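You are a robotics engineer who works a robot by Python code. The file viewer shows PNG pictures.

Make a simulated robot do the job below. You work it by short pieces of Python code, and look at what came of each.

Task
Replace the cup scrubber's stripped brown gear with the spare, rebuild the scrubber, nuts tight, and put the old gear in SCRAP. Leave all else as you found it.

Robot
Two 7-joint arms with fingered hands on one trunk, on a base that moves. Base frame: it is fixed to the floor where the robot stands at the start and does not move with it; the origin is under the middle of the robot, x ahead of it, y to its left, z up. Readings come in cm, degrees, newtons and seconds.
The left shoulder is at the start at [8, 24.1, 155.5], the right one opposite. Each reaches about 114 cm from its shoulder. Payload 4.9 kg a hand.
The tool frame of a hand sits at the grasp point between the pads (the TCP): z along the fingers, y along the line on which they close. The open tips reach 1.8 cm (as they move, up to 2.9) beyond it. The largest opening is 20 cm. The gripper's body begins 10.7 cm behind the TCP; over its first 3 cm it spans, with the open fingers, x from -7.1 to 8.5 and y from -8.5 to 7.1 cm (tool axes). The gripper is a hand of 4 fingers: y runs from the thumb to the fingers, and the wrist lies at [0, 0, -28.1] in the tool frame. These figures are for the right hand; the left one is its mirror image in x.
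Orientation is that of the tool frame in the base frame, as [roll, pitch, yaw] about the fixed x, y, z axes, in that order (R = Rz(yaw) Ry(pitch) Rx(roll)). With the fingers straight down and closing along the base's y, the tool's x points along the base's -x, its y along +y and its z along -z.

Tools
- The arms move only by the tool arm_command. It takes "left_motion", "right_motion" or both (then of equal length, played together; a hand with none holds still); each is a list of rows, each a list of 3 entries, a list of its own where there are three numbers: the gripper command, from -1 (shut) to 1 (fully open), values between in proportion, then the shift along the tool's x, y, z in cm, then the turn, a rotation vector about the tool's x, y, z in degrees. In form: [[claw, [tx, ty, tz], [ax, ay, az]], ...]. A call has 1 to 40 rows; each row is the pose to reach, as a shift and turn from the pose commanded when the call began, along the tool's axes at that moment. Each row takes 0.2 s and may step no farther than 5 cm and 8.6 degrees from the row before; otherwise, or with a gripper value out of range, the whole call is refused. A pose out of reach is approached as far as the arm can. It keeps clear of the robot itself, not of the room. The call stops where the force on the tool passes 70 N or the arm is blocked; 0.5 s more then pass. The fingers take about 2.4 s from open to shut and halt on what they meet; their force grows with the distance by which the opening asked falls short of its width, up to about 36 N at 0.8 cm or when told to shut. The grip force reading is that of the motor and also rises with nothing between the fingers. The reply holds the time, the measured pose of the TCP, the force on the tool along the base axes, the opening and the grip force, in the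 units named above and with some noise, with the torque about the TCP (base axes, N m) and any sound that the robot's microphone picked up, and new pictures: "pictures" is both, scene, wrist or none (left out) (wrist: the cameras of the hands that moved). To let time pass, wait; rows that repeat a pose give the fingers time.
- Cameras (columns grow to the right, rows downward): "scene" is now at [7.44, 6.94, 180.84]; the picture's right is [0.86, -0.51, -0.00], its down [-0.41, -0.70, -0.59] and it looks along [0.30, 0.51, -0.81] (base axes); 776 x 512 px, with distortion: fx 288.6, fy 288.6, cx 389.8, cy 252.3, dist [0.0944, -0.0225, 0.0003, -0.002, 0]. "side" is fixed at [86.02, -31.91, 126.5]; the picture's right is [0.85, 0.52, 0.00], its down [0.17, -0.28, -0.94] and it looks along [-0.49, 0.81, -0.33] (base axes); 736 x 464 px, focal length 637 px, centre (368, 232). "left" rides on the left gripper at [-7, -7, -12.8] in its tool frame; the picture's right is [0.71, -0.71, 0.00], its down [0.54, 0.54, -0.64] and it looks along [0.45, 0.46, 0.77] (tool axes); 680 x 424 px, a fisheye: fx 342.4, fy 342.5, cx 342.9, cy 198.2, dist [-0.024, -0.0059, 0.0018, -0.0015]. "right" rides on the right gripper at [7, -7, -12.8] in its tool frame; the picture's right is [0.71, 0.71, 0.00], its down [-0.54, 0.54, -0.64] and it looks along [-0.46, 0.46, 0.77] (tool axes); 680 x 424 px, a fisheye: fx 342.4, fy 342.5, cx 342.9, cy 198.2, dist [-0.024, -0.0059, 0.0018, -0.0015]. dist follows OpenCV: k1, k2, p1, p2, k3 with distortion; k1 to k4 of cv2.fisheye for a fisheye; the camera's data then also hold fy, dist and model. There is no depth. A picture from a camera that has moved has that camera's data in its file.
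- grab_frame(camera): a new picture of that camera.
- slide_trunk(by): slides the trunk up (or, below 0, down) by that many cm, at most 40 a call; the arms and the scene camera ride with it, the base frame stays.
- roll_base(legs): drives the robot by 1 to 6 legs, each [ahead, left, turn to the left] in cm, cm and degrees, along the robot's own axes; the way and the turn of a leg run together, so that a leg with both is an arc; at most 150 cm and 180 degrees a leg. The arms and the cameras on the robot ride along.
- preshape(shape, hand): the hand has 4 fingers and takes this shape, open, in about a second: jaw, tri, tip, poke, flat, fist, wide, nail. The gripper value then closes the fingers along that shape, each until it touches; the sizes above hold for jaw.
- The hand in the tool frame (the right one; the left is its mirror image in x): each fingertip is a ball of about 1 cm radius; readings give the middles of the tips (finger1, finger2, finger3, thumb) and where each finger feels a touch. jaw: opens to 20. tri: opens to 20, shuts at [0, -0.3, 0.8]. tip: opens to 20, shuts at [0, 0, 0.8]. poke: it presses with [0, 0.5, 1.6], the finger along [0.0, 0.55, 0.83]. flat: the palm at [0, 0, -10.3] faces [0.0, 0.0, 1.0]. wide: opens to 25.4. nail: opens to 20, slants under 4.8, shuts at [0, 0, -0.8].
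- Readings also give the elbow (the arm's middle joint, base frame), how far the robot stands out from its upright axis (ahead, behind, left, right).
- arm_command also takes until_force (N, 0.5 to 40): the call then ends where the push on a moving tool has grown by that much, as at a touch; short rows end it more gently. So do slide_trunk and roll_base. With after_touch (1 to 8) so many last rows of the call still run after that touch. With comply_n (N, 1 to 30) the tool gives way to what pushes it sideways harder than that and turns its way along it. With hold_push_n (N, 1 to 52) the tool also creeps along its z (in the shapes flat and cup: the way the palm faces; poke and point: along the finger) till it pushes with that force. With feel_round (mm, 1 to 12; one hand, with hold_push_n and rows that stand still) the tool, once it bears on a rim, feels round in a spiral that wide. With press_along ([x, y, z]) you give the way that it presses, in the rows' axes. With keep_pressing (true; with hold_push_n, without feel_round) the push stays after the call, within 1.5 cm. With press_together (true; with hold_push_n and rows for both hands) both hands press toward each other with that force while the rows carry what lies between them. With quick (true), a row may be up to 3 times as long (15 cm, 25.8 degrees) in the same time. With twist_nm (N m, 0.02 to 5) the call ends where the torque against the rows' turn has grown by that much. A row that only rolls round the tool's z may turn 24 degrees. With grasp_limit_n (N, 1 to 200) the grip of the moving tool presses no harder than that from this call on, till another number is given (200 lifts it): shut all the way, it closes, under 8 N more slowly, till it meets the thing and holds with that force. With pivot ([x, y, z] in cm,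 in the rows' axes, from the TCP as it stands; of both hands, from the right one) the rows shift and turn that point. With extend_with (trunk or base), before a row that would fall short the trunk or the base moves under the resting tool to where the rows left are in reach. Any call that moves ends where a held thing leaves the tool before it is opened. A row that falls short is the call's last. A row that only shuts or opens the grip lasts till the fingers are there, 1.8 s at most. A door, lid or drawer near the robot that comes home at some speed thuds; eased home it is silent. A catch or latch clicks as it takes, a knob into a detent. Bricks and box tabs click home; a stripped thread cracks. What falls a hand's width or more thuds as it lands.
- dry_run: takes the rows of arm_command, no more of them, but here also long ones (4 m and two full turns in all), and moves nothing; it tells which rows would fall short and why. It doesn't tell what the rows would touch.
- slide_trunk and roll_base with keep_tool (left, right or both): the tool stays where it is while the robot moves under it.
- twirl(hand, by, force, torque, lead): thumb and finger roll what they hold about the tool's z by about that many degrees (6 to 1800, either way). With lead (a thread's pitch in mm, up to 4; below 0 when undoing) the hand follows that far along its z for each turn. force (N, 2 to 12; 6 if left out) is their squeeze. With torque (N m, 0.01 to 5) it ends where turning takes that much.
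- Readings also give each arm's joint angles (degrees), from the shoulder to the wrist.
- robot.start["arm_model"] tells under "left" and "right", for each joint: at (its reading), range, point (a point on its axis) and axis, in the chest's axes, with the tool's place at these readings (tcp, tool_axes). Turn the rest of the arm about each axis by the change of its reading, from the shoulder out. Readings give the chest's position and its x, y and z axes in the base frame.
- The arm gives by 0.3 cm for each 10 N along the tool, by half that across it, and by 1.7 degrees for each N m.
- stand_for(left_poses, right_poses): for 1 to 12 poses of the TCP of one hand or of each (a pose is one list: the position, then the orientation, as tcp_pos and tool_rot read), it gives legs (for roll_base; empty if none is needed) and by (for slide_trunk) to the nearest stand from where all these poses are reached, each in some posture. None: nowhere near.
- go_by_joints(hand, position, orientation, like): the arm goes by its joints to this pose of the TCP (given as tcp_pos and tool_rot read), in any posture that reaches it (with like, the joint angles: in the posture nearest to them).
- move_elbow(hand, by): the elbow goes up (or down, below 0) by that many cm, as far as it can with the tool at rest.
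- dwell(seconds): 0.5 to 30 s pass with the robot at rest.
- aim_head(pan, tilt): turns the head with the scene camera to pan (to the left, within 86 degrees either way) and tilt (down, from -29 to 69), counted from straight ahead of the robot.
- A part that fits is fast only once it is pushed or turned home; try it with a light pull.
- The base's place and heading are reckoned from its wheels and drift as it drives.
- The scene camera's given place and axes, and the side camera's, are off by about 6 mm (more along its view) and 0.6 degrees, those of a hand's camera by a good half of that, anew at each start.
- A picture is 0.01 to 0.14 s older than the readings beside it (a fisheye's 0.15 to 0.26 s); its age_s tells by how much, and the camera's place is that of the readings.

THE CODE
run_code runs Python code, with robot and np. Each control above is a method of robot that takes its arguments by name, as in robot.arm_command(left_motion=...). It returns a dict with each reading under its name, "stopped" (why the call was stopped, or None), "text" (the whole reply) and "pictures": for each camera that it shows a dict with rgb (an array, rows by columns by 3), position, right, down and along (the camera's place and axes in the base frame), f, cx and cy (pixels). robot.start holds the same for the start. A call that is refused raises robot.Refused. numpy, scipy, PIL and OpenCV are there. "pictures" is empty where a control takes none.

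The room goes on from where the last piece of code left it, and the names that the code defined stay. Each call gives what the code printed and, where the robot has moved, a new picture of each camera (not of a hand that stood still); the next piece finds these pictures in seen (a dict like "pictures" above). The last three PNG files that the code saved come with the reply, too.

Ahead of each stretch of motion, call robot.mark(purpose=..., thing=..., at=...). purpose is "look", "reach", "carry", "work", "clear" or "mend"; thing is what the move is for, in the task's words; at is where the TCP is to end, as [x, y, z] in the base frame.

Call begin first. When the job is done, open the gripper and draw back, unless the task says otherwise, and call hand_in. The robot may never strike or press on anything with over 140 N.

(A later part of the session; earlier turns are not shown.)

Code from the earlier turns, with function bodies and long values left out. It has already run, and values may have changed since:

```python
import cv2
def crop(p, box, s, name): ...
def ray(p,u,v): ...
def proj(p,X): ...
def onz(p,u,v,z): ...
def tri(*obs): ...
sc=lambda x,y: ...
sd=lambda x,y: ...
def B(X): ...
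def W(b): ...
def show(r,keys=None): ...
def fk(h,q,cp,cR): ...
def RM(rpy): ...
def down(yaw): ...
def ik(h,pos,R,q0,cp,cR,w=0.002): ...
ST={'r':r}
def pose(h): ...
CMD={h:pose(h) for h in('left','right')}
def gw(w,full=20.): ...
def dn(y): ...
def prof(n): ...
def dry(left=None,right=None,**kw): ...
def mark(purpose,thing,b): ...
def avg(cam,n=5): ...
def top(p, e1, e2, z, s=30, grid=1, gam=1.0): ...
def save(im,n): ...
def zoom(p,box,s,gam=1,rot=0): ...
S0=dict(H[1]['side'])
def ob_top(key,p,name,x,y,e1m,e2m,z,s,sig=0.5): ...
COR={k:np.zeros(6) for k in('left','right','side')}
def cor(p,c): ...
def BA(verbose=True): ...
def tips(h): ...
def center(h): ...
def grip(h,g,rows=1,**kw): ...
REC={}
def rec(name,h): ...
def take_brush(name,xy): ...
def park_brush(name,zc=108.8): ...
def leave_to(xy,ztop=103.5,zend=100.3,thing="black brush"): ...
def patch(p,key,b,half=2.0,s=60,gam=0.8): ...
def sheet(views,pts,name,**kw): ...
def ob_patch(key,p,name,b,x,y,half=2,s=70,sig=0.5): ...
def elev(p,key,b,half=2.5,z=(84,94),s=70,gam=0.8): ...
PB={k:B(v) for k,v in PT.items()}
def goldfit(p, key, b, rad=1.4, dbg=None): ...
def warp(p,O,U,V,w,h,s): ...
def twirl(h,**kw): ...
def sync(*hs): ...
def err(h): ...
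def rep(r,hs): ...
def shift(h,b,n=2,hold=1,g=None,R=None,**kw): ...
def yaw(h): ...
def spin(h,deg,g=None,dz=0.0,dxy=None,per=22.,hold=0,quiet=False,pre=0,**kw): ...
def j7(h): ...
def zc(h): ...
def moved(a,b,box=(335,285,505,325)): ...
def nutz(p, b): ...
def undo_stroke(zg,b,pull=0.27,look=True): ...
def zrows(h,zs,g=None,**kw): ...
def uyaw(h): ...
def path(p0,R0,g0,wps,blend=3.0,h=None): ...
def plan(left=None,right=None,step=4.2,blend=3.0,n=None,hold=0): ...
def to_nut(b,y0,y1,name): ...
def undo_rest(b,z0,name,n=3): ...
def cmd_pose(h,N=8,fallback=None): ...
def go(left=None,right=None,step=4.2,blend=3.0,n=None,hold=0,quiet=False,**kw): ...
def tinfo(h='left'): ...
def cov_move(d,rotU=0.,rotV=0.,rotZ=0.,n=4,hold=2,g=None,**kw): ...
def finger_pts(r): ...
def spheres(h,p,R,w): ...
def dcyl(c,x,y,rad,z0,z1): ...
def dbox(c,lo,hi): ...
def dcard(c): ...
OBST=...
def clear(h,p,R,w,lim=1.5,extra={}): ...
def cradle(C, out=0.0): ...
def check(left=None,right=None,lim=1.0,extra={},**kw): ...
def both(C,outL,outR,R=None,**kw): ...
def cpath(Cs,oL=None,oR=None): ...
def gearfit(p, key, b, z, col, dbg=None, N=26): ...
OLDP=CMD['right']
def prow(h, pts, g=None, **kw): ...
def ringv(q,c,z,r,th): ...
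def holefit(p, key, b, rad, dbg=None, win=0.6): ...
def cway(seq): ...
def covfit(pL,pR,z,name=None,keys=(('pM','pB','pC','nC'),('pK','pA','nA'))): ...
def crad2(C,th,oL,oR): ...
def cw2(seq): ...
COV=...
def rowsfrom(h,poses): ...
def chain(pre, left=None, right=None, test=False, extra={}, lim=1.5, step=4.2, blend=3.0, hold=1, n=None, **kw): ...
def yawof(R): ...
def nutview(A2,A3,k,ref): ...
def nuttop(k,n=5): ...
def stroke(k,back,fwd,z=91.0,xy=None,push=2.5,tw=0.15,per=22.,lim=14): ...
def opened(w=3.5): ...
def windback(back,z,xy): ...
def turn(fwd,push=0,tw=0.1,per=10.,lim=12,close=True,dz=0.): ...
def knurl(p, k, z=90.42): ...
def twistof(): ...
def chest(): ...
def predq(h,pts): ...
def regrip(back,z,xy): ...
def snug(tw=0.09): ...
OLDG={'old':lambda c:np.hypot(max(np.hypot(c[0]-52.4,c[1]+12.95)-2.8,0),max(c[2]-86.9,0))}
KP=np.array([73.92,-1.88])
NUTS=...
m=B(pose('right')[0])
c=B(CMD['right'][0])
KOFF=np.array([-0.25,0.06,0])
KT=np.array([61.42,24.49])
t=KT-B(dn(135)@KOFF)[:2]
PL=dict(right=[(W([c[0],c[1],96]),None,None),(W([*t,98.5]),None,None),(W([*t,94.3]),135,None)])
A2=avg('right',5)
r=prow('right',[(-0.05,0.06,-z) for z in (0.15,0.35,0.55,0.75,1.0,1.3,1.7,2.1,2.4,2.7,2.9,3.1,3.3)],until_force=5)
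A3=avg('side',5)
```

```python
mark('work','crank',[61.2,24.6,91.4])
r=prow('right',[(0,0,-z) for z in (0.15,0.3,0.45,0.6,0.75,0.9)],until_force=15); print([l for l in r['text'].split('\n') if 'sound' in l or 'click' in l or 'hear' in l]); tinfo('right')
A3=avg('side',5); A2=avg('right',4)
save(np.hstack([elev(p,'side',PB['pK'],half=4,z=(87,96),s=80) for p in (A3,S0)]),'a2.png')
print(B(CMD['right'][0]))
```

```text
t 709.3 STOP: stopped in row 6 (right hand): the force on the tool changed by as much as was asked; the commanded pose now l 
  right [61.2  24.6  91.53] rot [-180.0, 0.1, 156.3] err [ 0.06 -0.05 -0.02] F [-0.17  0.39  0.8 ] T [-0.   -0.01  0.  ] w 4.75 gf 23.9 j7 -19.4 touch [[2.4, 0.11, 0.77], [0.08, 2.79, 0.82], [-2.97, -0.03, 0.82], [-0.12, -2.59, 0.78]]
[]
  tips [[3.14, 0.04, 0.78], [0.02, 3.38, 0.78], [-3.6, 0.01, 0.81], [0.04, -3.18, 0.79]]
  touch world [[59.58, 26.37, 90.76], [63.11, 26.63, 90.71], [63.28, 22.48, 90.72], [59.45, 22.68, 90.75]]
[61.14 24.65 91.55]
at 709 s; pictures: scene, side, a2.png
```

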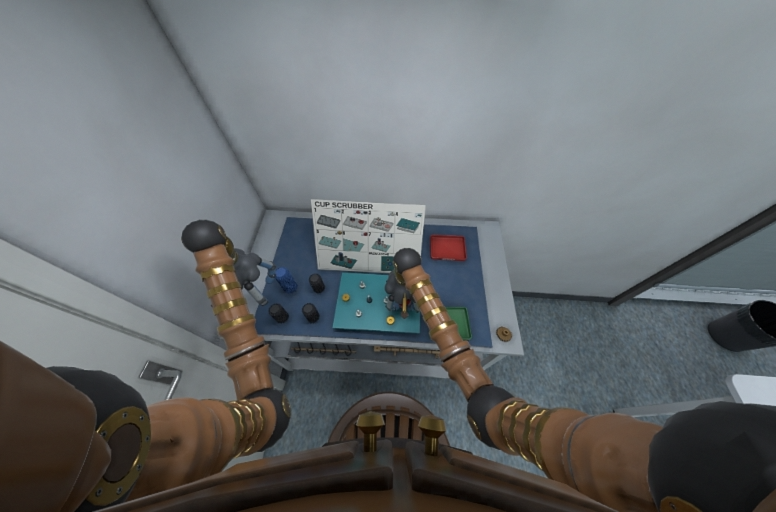

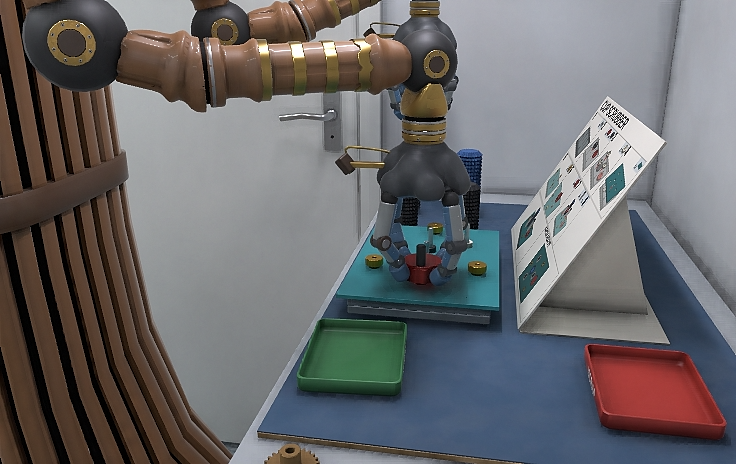

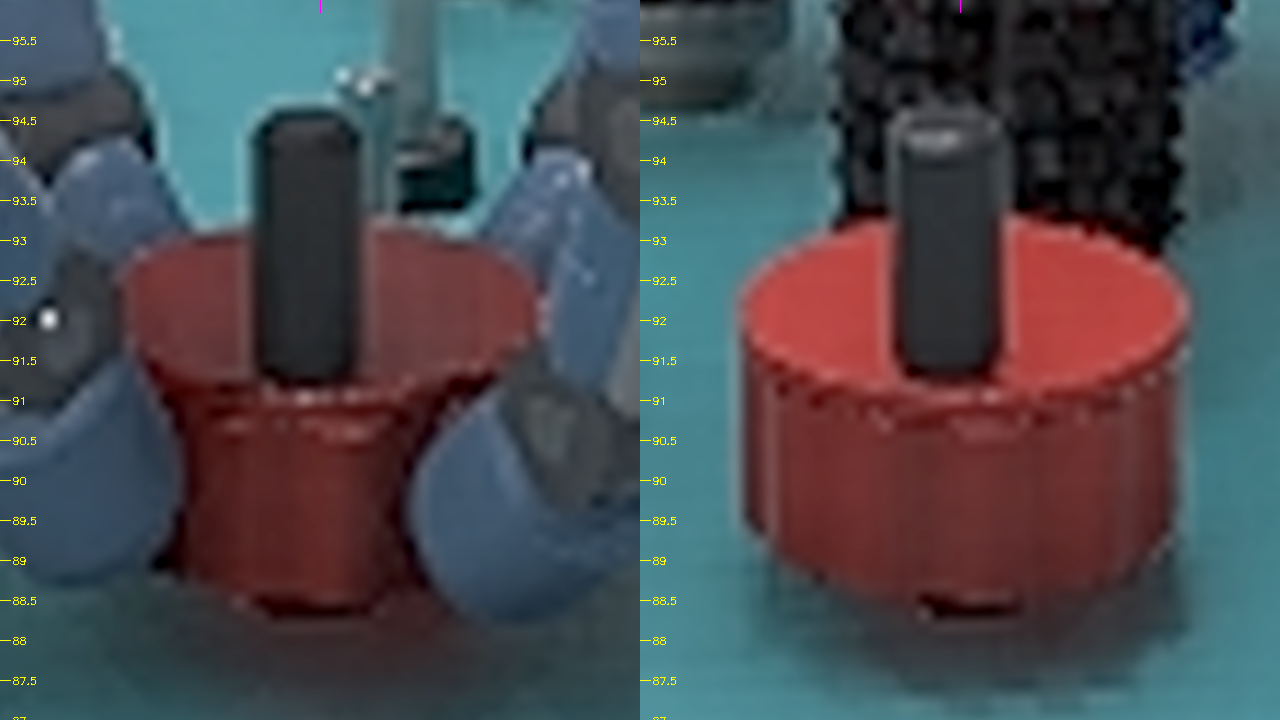

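```python
r=prow('right',[(0,0,z) for z in (0.08,0.16,0.16,0.16,0.16)]); print(r.get('right_mean force'),r['right_contact_force'])
A3b=avg('side',5); A2b=avg('right',4)
save(np.hstack([elev(p,'side',PB['pK'],half=4,z=(87,96),s=80) for p in (A3b,A3)]),'a2.png')
```

```text
t 710.8  
  right [61.18 24.61 91.61] rot [-180.0, 0.1, 156.3] err [ 0.04 -0.04 -0.12] F [ 1.1  -0.19 -1.12] T [ 0.02 -0.01 -0.01] w 4.74 gf 24.1 j7 -19.4 touch [[2.39, 0.13, 0.8], [0.12, 2.89, 0.78], [-3.03, -0.09, 0.86], [-0.08, -2.66, 0.76]]
[1.1, 0.22, -1.12] [0.8, 0.2, 0.0]
at 711 s; pictures: scene, side, a2.png
```

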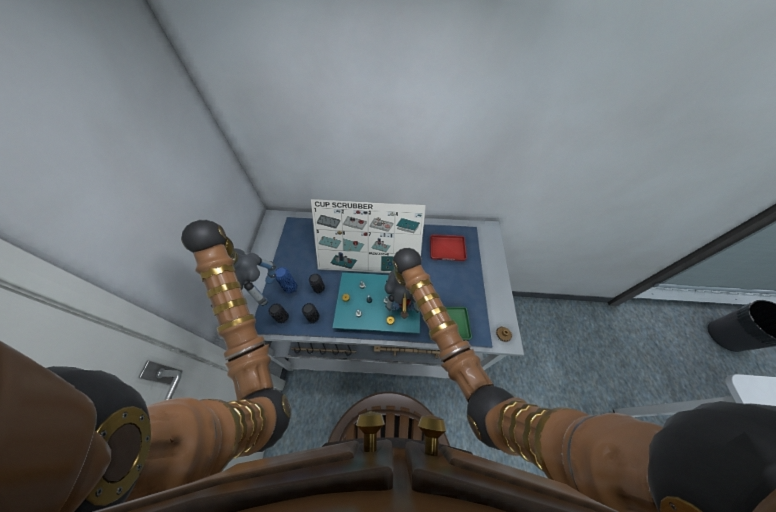

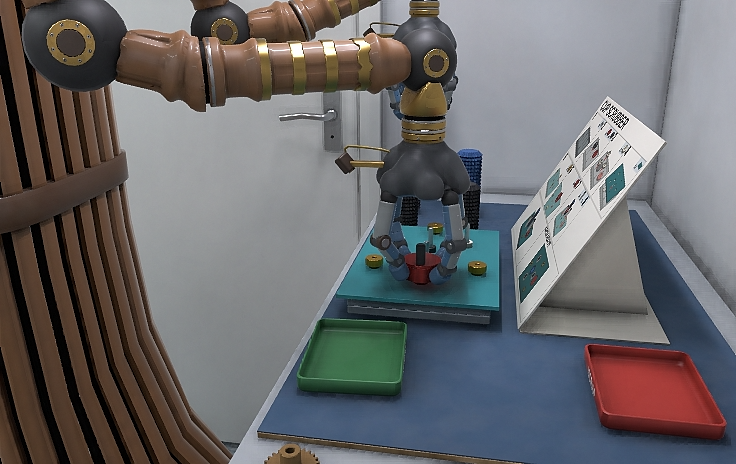

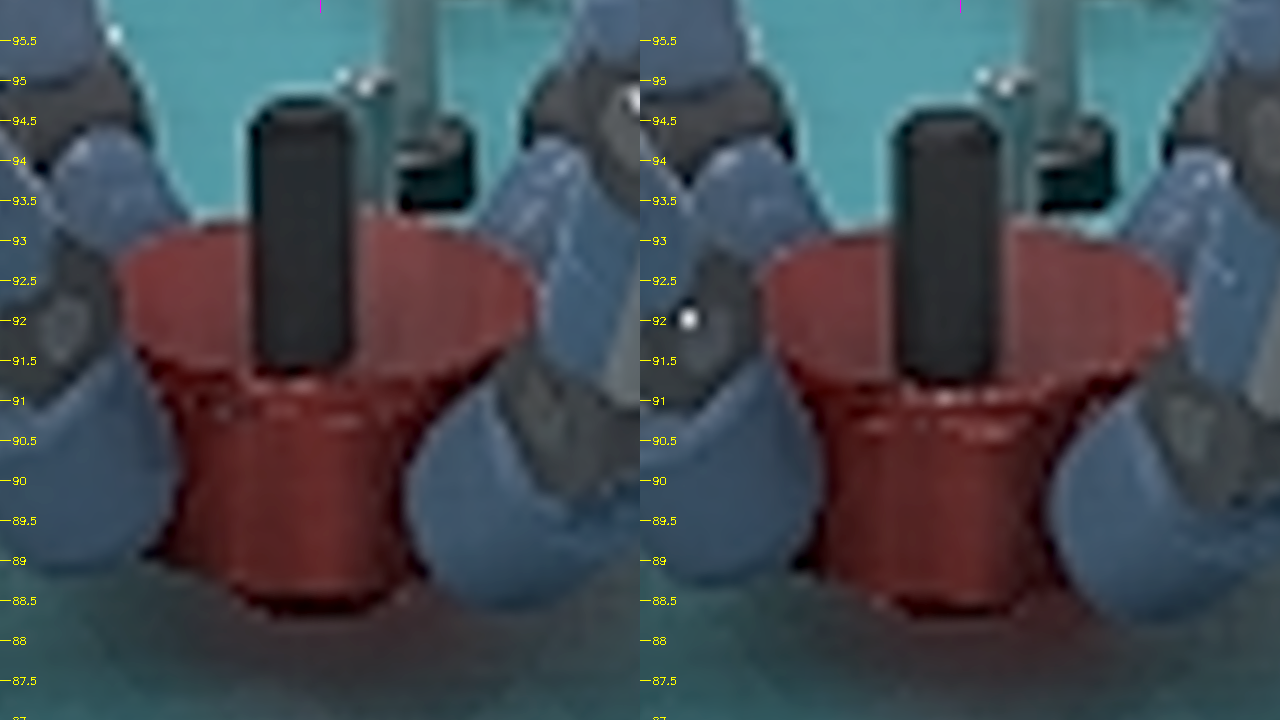

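```python
r=prow('right',[(0,0,-z) for z in (0.15,0.3,0.5,0.7,0.9,1.1,1.3)],until_force=22); print([l for l in r['text'].split('\n') if 'sound' in l or 'click' in l or 'hear' in l])
A3b=avg('side',5)
save(np.hstack([elev(p,'side',PB['pK'],half=4,z=(87,96),s=80) for p in (A3b,S0)]),'a2.png')
for n in('bA','bC','bB','blue'):
    for k in('_home','_park'):
        R_=REC[n+k]; print(n+k,B(R_['pose'][0]),round(yawof(R_['pose'][1]),1),R_['touch'],R_['q'])
save(np.vstack([np.hstack([REC[n+k]['pic']['rgb'] for k in('_home','_park')]) for n in('bA','bB','blue')]),'a1.png')
```

```text
t 712.8 STOP: stopped in row 7 (right hand): the force on the tool changed by as much as was asked; the commanded pose now l 
  right [61.29 24.77 91.6 ] rot [-180.0, 0.1, 156.3] err [0.16 0.09 0.13] F [ 0.77 -0.51  1.8 ] T [-0.01 -0.03 -0.03] w 4.82 gf 23.6 j7 -19.3 touch [[2.37, 0.05, 0.81], [0.07, 2.78, 0.76], [-2.96, -0.08, 0.76], [-0.12, -2.51, 0.78]]
[]
bA_home [61.5  30.93 96.95] 44.9 [[-2.1, 0.11, 0.71], [0.03, 2.54, 0.68], [2.25, 0.0, 0.68], [-0.04, -1.95, 0.66]] [-8.4, 5.5, -18.0, 82.6, 1.7, -87.8, -18.2]
bA_park [55.26 58.05 92.26] 44.9 [[-2.23, -0.1, 0.71], [-0.02, 2.49, 0.63], [2.31, -0.02, 0.68], [-0.05, -1.99, 0.76]] [7.4, -7.3, 2.0, 89.5, 0.2, -82.0, -53.9]
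bC_home [56.03 40.66 97.35] 44.9 [[-2.11, 0.05, 0.69], [0.06, 2.32, 0.73], [2.41, 0.05, 0.74], [0.01, -2.29, 0.62]] [1.4, -6.1, -14.9, 95.0, -1.6, -89.2, -31.1]
bC_park [54.91 69.06 92.53] 45.5 [[-2.06, 0.03, 0.68], [-0.04, 2.19, 0.85], [2.42, 0.07, 0.65], [-0.04, -2.28, 0.7]] [15.4, -3.6, 8.9, 86.1, 0.6, -82.5, -68.3]
bB_home [67.4  40.76 97.14] 44.9 [[-2.33, 0.02, 0.73], [-0.05, 2.49, 0.74], [2.15, -0.05, 0.69], [-0.05, -1.86, 0.71]] [0.3, 8.8, -14.2, 78.7, 2.1, -87.2, -30.8]
bB_park [67.19 57.97 92.4 ] 44.9 [[-2.27, -0.01, 0.71], [0.03, 2.52, 0.68], [2.19, -0.05, 0.66], [0.0, -1.95, 0.68]] [12.1, 8.4, -5.4, 72.3, 0.8, -80.7, -51.4]
blue_home [ 61.62  37.4  101.6 ] 45.0 [[-2.57, 0.0, 0.58], [0.03, 2.4, 0.65], [2.52, 0.02, 0.59], [-0.08, -2.6, 0.57]] [1.4, 1.8, -19.3, 93.1, 0.7, -94.7, -26.5]
blue_park [67.16 68.89 97.  ] 44.9 [[-2.46, 0.01, 0.56], [-0.06, 2.35, 0.61], [2.42, 0.07, 0.67], [-0.01, -2.63, 0.63]] [20.9, 10.3, -1.8, 76.4, 0.3, -86.7, -63.6]
at 713 s; pictures: scene, side, a2.png, a1.png
```

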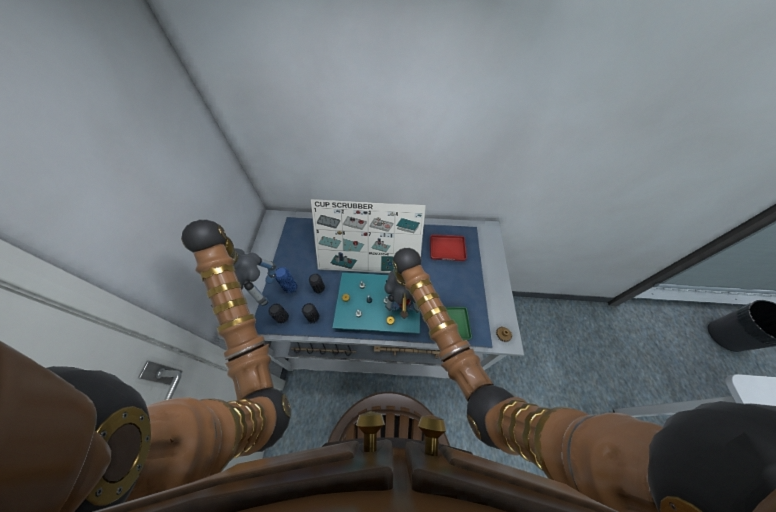

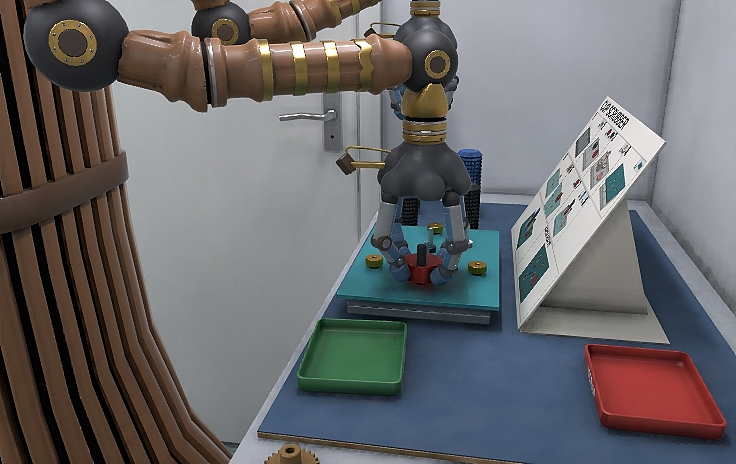

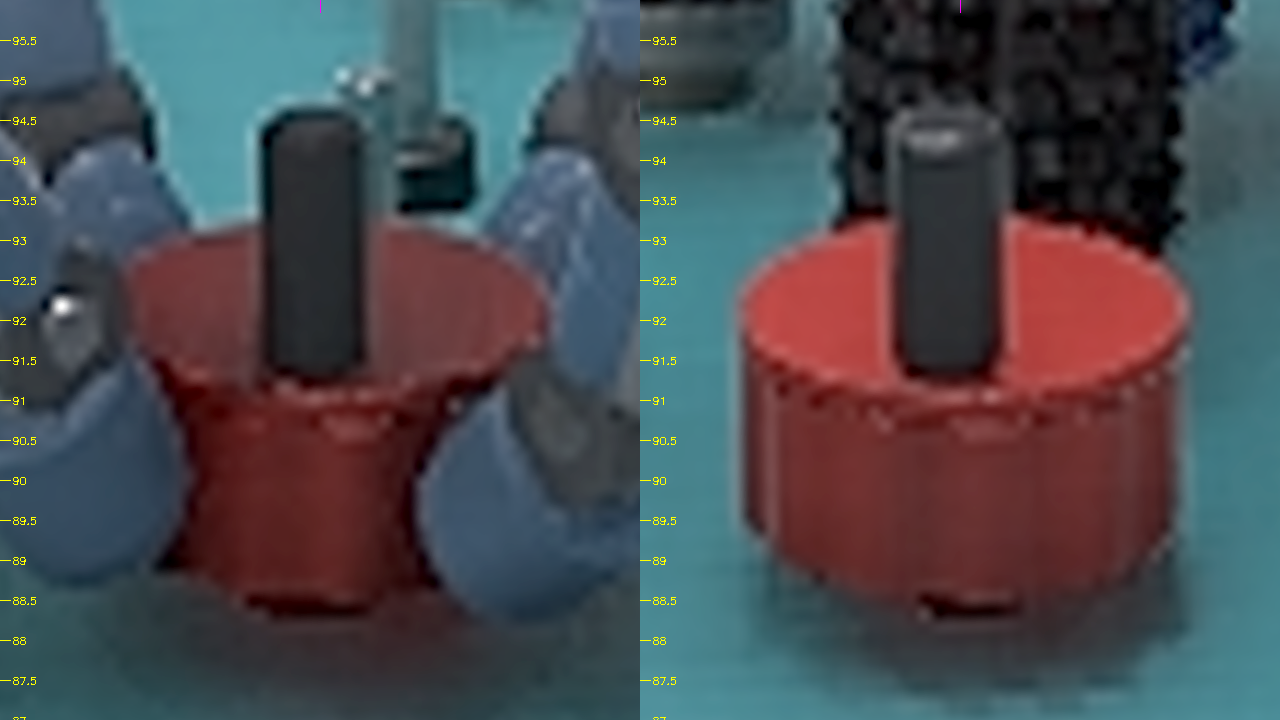

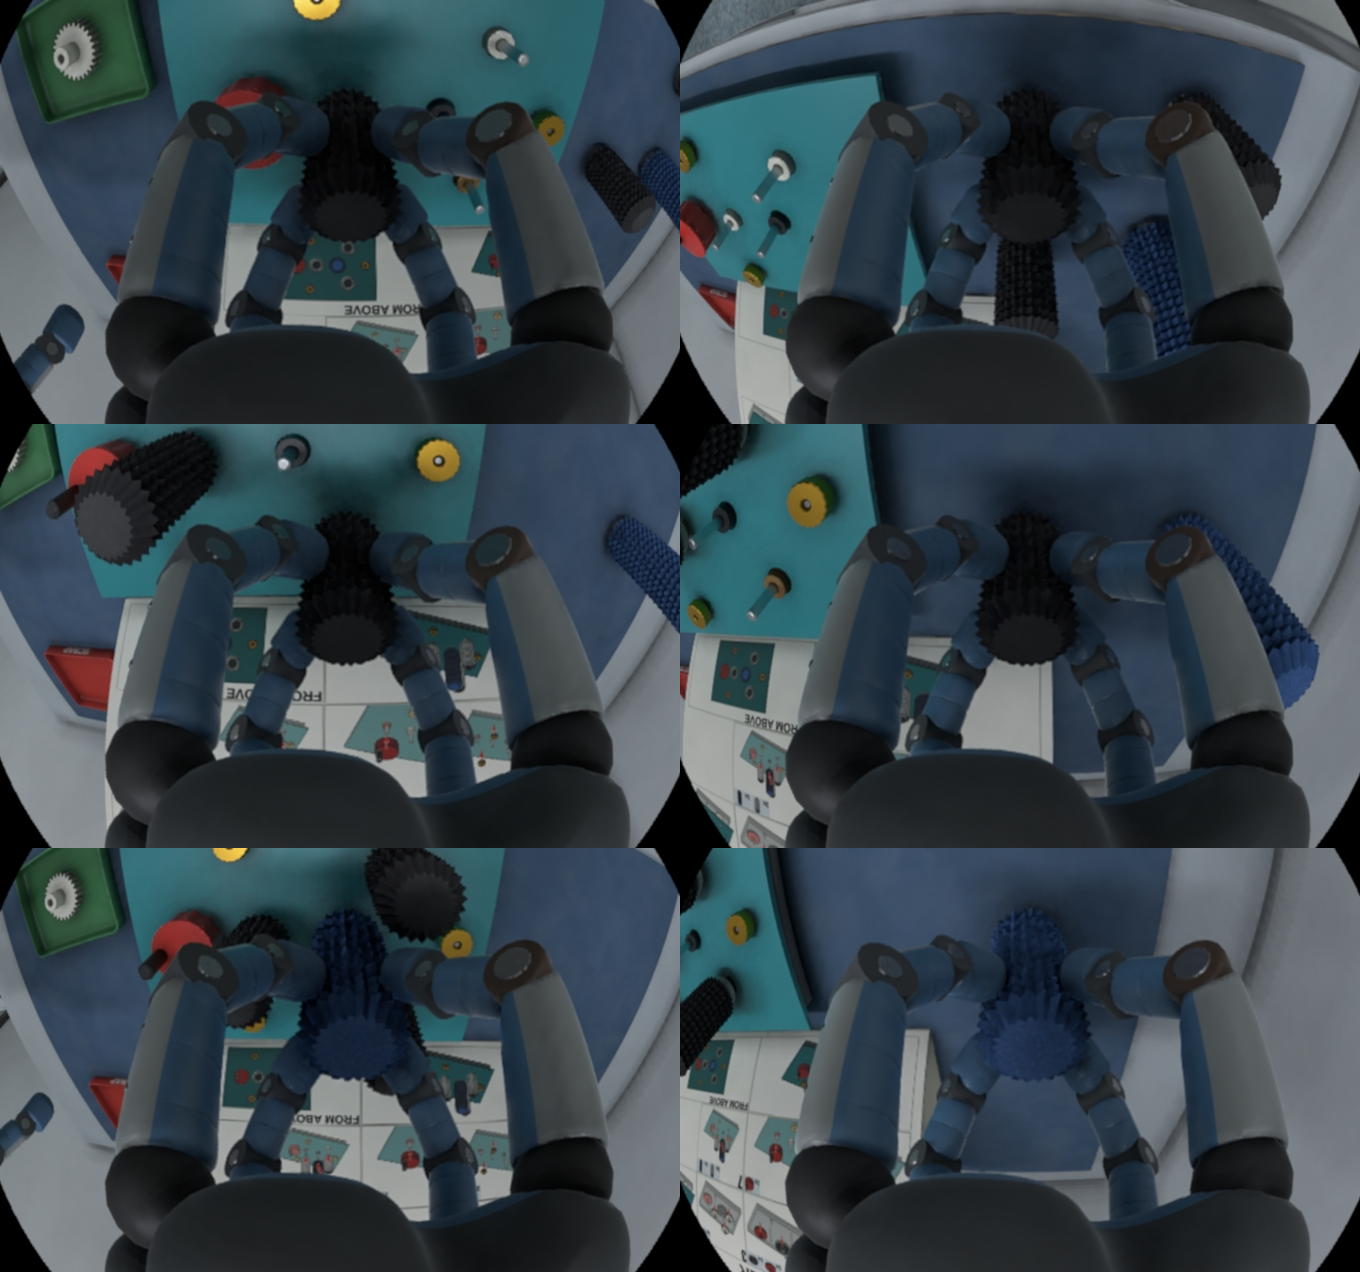

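```python
mark('clear','crank',[61.3,24.6,99])
r=grip('right',gw(7.6),rows=2)
BP={'bA':np.array([55.47,57.9]),'bC':np.array([55.01,69.22]),'bB':np.array([67.36,57.74]),'blue':np.array([67.05,68.97])}
def cyl(c0,rad,ztop): return lambda c:np.hypot(max(np.hypot(c[0]-c0[0],c[1]-c0[1])-rad,0),max(c[2]-ztop,0))
for k in BP: OBST[k]=cyl(BP[k],2.65 if k=='blue' else 2.45,99.2 if k=='blue' else 95.2)
OBST['knob']=cyl((61.45,24.5),2.8,92.15); OBST['handle']=cyl((61.4,22.62),0.7,95.2); OBST.update(NUTS); OBST.update(COV)
c=B(CMD['right'][0]); print(OLDP)
PL=dict(right=[(W([c[0],c[1],100]),None,None),(W([56,2,100]),139,gw(4.5)),(W([52.4,-12.95,96]),141,gw(3.8))],
        left=[(W([*BP['bA'],103]),45,None),(W([*BP['bA'],92.5]),45,None)])
check(**PL,extra=OLDG,lim=2.5); dry(**PL)
```

```text
t 714.4  
  right [61.07 24.61 91.54] rot [-180.0, 0.1, 156.3] err [-0.07 -0.07  0.07] F [0.47 0.46 1.12] T [ 0.   -0.02  0.02] w 7.59 gf 0.0 j7 -19.4 touch None
  centre [-0.01  0.04  0.  ] [61.11 24.63 91.54] 7.59 7.51
(array([53.6592809 ,  6.98102691, 87.20733052]), array([[-0.95260365,  0.30420222,  0.00270027],
       [ 0.30420957,  0.9526006 ,  0.00293839],
       [-0.00167842,  0.00362056, -0.99999204]]))
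15 rows; near: {('right', 'pA'): 2.36, ('right', 'knob'): 0.63, ('right', 'handle'): 1.67, ('right', 'nA'): 1.63, ('right', 'nB'): 2.32, ('right', 'cover'): 1.62, ('left', 'bA'): 1.27} hand-hand 29.9
15 rows; every row is in reach
left fingertips at the last pose, as now bent (base frame): [[28.6, 69.8, 91.7], [34.8, 72.2, 91.7], [32.4, 78.4, 91.7], [26.2, 76.0, 91.7]]
right fingertips at the last pose, as now bent (base frame): [[48.9, 8.4, 95.3], [55.0, 11.6, 95.3], [58.1, 5.5, 95.3], [52.1, 2.5, 95.3]]
at 714 s; pictures: scene, right, side
```

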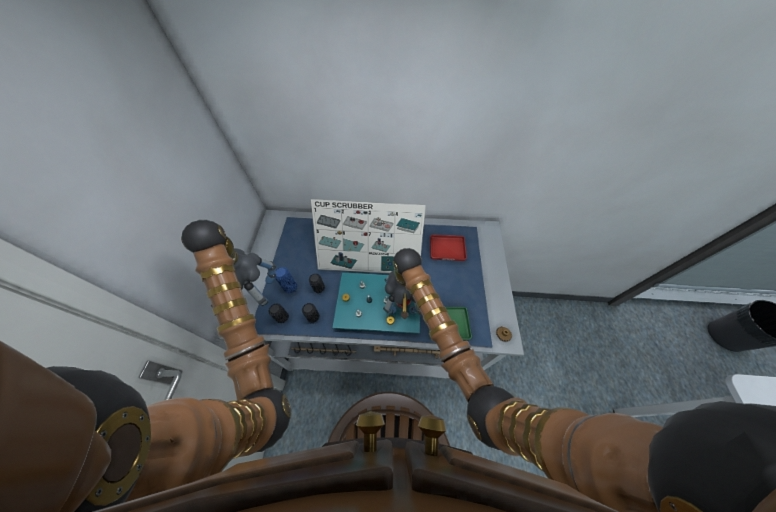

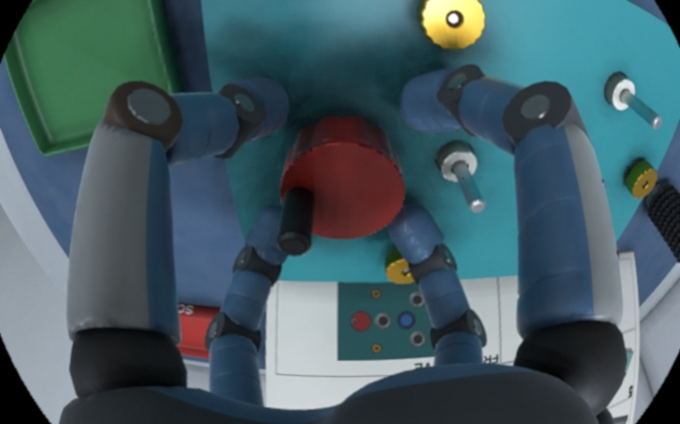

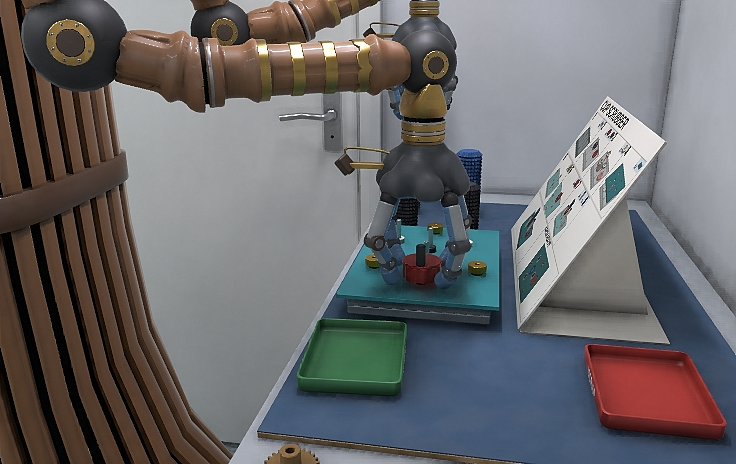

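```python
A1=avg('left',4); A3=avg('side',4)
ims=[]
for k in BP:
    z=98.95 if k=='blue' else 94.92
    im=patch(A1,'left',[*BP[k],z],half=3.5,s=45,gam=0.5); cv2.circle(im,(157,157),int(45*(2.6 if k=='blue' else 2.4)),(255,255,0),1); ims.append(im)
save(np.hstack(ims),'a1.png')
save(np.hstack([elev(A3,'side',BP[k],half=3.5,z=(84,101),s=40,gam=0.5) for k in BP]),'a2.png')
```

```text
at 714 s; pictures: a1.png, a2.png
```

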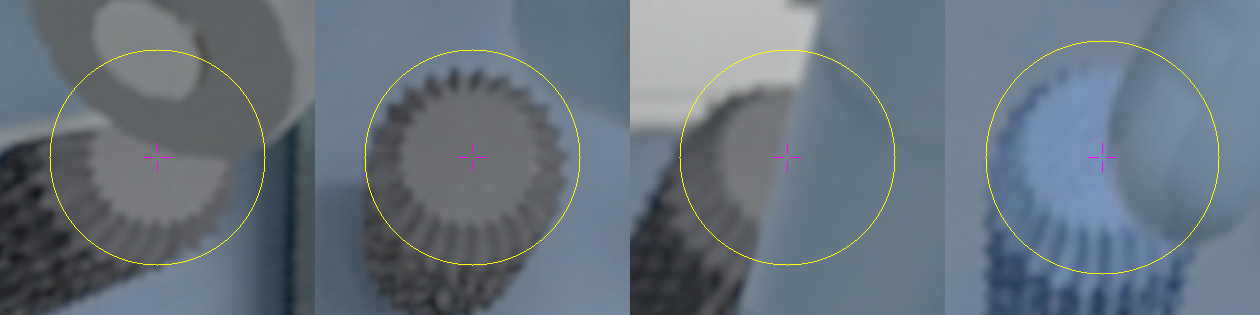

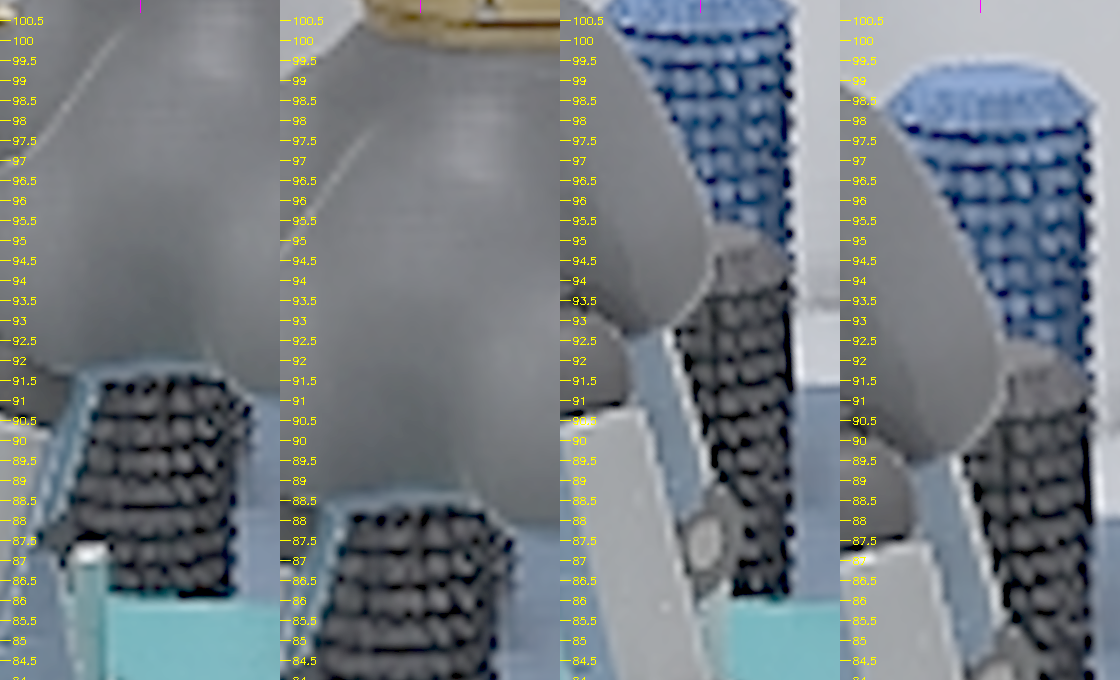

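```python
mark('reach','black brush',[*BP['bA'],92.5])
r=go(**PL,hold=1,step=3.8)
A1=avg('left',3); A3=avg('side',4)
im=patch(A1,'left',[*BP['bA'],94.92],half=3.5,s=60,gam=0.5); cv2.circle(im,(210,210),int(60*1.55),(255,255,0),1); save(im,'a1.png')
m=B(pose('left')[0]); print(m[:2]-BP['bA'])
```

```text
t 718.7  
  left [55.51 57.93 92.63] rot [-180.0, 0.1, 66.3] err [0.17 0.01 0.1 ] F [-0.33 -0.84 -0.8 ] T [0.02 0.02 0.  ] w 7.55 gf 0.0 j7 -53.2 touch None
  right [ 52.38 -12.94  96.18] rot [180.0, -0.3, 162.4] err [-0.05 -0.    0.1 ] F [-0.05 -0.41  0.1 ] T [-0.    0.04  0.03] w 3.85 gf 0.1 j7 -72.7 touch None
[0.04 0.03]
at 719 s; pictures: scene, right, left, side, a1.png
```

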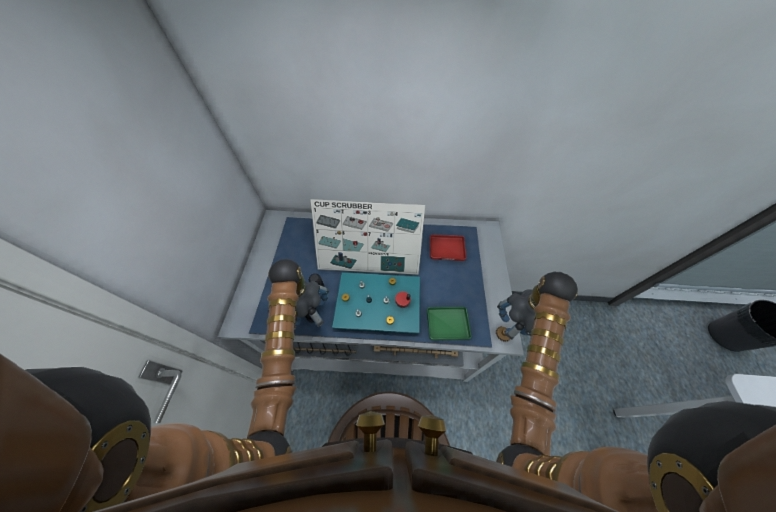

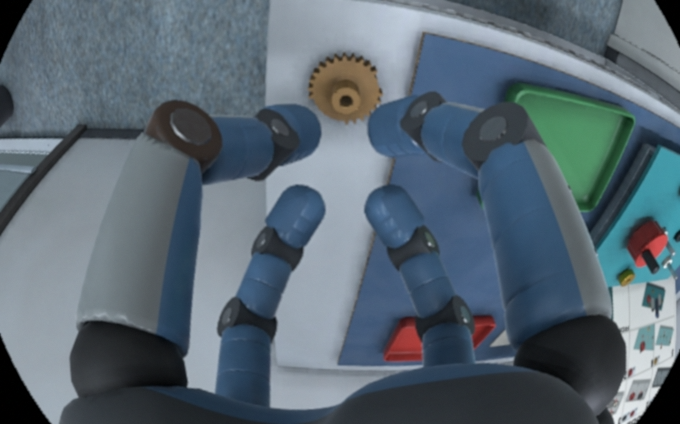

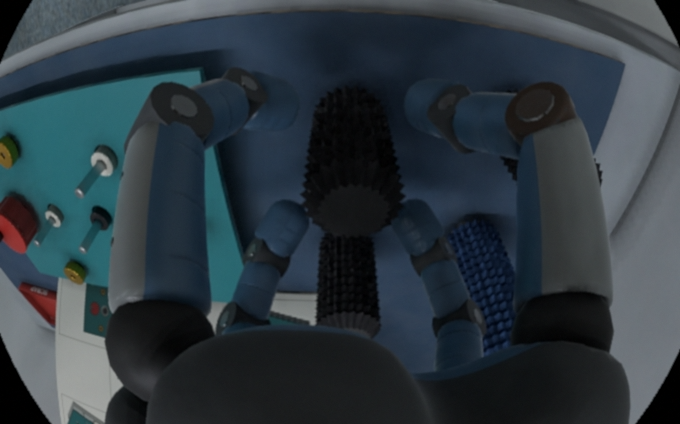

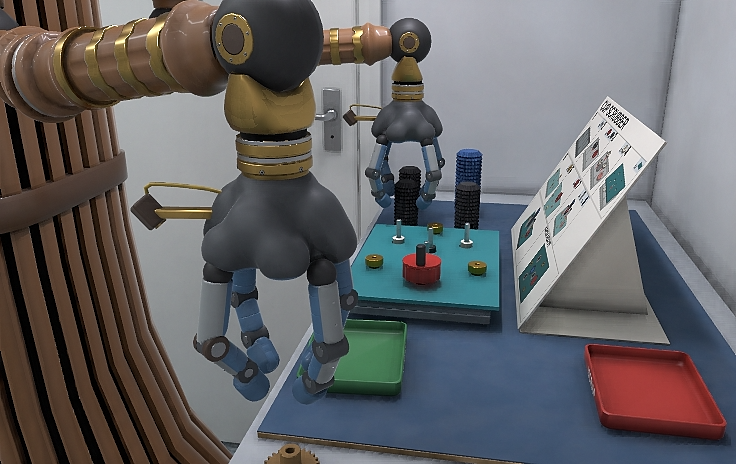

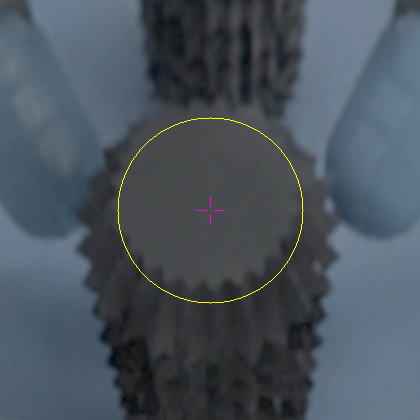

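```python
r=grip('left',-1,rows=2,grasp_limit_n=24); tinfo('left')
H1=avg('left',6)
def handcmp(p,refs,name='a1.png',box=(280,70,420,260)):
    save(np.hstack([zoom(q,box,3.6,0.45) for q in [p]+refs]),name)
handcmp(H1,[REC['bA_home']['pic'],A1])
```

```text
t 720.8  
  left [55.51 57.95 92.6 ] rot [-180.0, 0.2, 66.3] err [0.17 0.02 0.07] F [ 0.07 -0.13  0.31] T [-0.01  0.   -0.02] w 4.1 gf 24.1 j7 -53.2 touch [[-2.08, -0.03, 0.88], [0.01, 2.18, 0.64], [2.4, -0.16, 0.64], [-0.01, -2.19, 0.77]]
  centre [ 0.14 -0.04  0.  ] [55.58 58.08 92.6 ] 3.68 3.74
  tips [[-2.7, -0.01, 0.84], [0.07, 2.83, 0.6], [2.98, -0.11, 0.71], [0.01, -2.91, 0.61]]
  touch world [[54.02, 56.5, 91.73], [57.06, 56.42, 91.96], [57.1, 59.76, 91.95], [53.96, 59.49, 91.83]]
at 721 s; pictures: scene, left, side, a1.png
```

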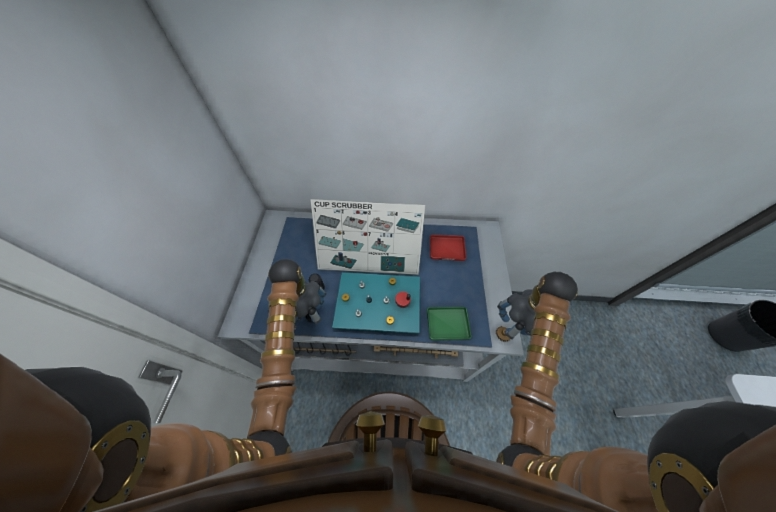

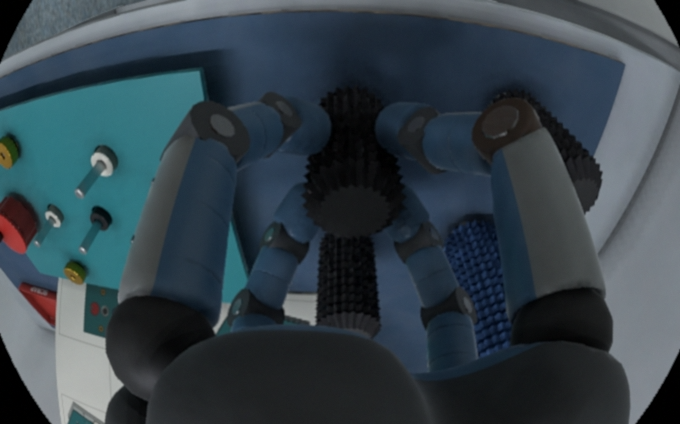

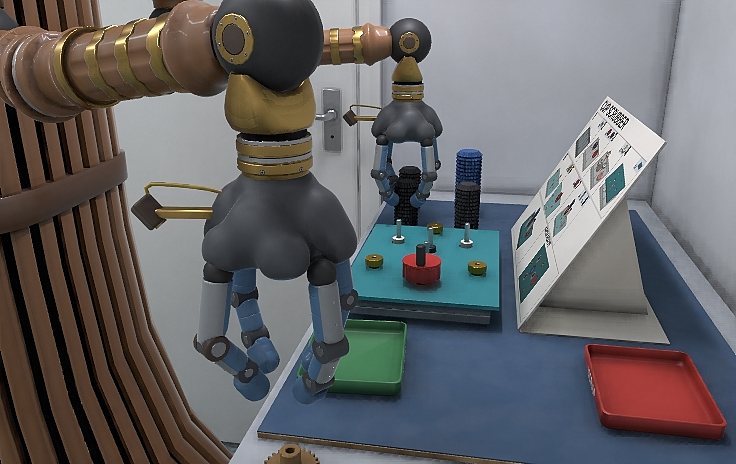

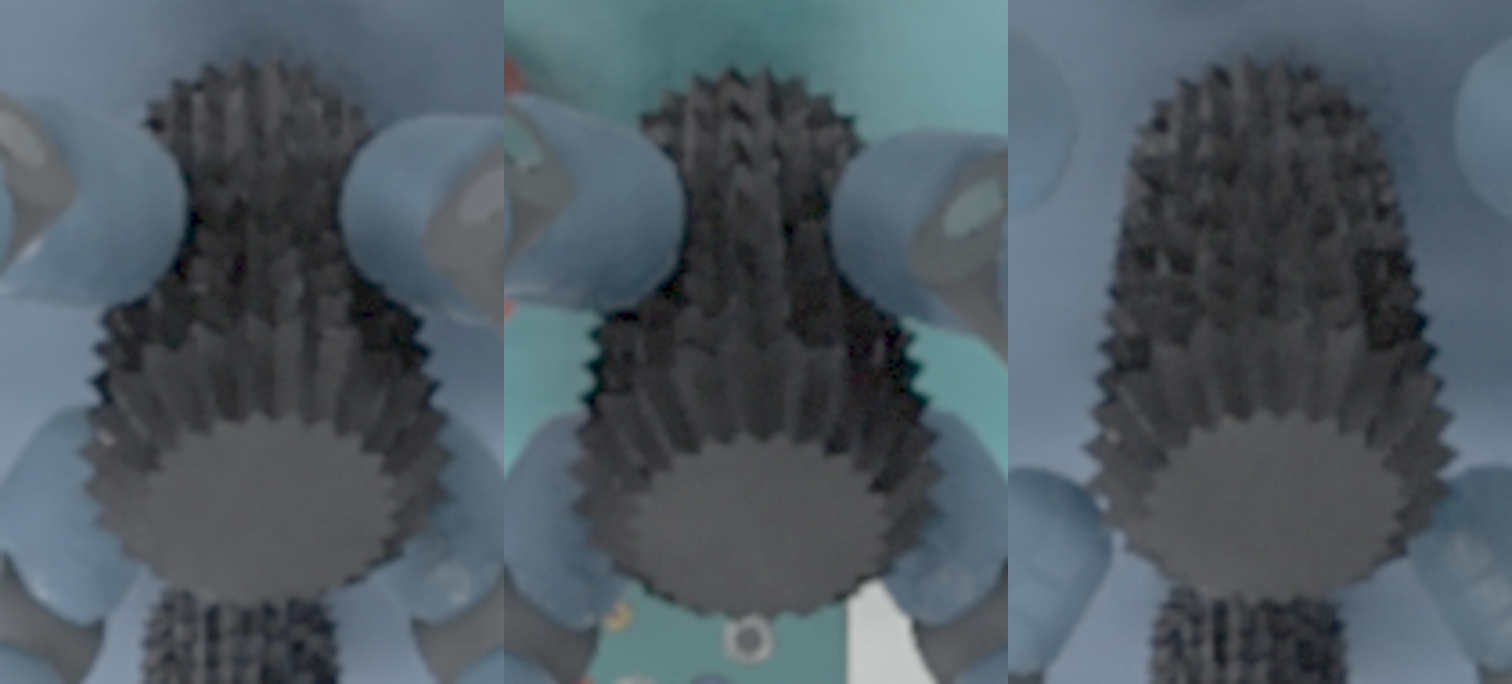

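```python
def inhand(h='left'):
    r=ST['r']; t=np.array(r[h+'_fingertips']); u=np.array(r[h+'_touch'],float)
    return np.array([(t[0,0]+t[2,0]+u[0,0]+u[2,0])/4,(t[1,1]+t[3,1]+u[1,1]+u[3,1])/4,0])
BO=inhand(); HB=B(pose('left')[0])[2]-84.85; print(BO,HB)
t=np.array(PB['pA'][:2])-B(dn(45)@BO)[:2]; c=B(CMD['left'][0])
del OBST['bA']
PL=dict(left=[(W([c[0],c[1],102.5]),None,None),(W([*t,104]),None,None),(W([*t,92.8+HB+0.5]),45,None)])
check(**PL,lim=2.5,step=3.6,blend=2.0); dry(**PL,step=3.6,blend=2.0)
```

```text
[ 0.15   -0.0225  0.    ] 7.75
15 rows; near: {} hand-hand 30.2
15 rows; every row is in reach
left fingertips at the last pose, as now bent (base frame): [[45.1, 48.4, 100.3], [48.9, 49.8, 100.4], [47.3, 53.7, 100.4], [43.6, 52.1, 100.4]]
at 721 s; pictures: scene, side
```

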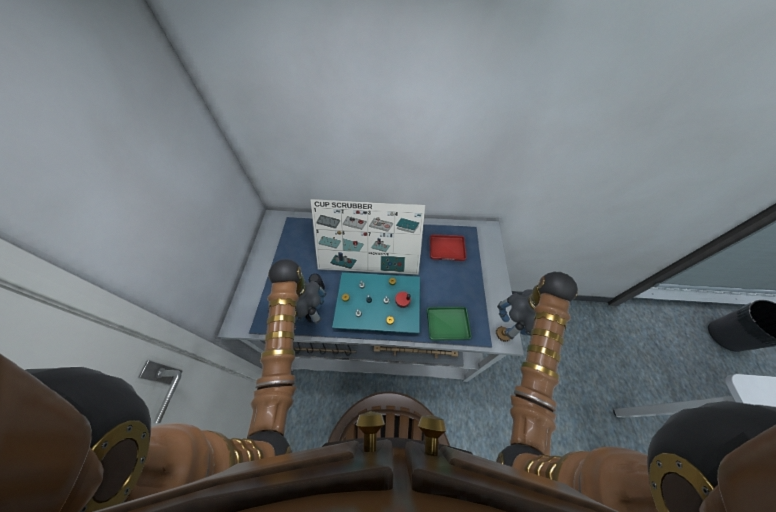

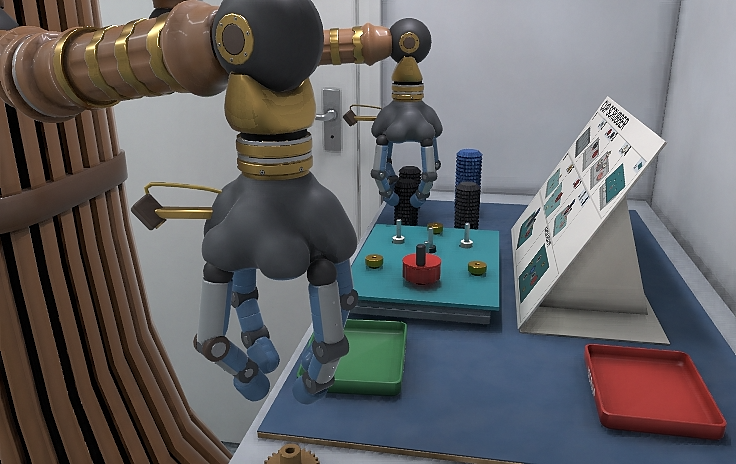

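```python
mark('carry','black brush',[*t,89.5+HB])
PL=dict(left=[(W([c[0],c[1],103.5]),None,None),(W([*t,104.5]),None,None),(W([*t,92.8+HB+0.5]),45,None)])
r=go(**PL,step=3.6,blend=2.0,hold=2)
def tipxy(h='left',off=None,hb=None):
    p,R=pose(h); return B(p+R@(BO+np.array([0,0,HB])))
print(tipxy(),inhand())
A3=avg('side',6); H2=avg('left',5)
save(elev(A3,'side',PB['pA'],half=4,z=(88,104),s=60,gam=0.6),'a2.png'); handcmp(H2,[H1])
```

```text
t 725.3  
  left [ 61.51  30.71 101.51] rot [-180.0, 0.1, 66.3] err [-0.11  0.05  0.47] F [ 0.1   0.2  -0.65] T [-0.01 -0.03 -0.02] w 4.1 gf 23.5 j7 -18.6 touch [[-2.04, -0.04, 0.74], [0.08, 2.2, 0.71], [2.45, -0.11, 0.7], [0.02, -2.24, 0.71]]
[61.59 30.82 93.76] [ 0.16   -0.0225  0.    ]
at 725 s; pictures: scene, left, side, a2.png, a1.png
```

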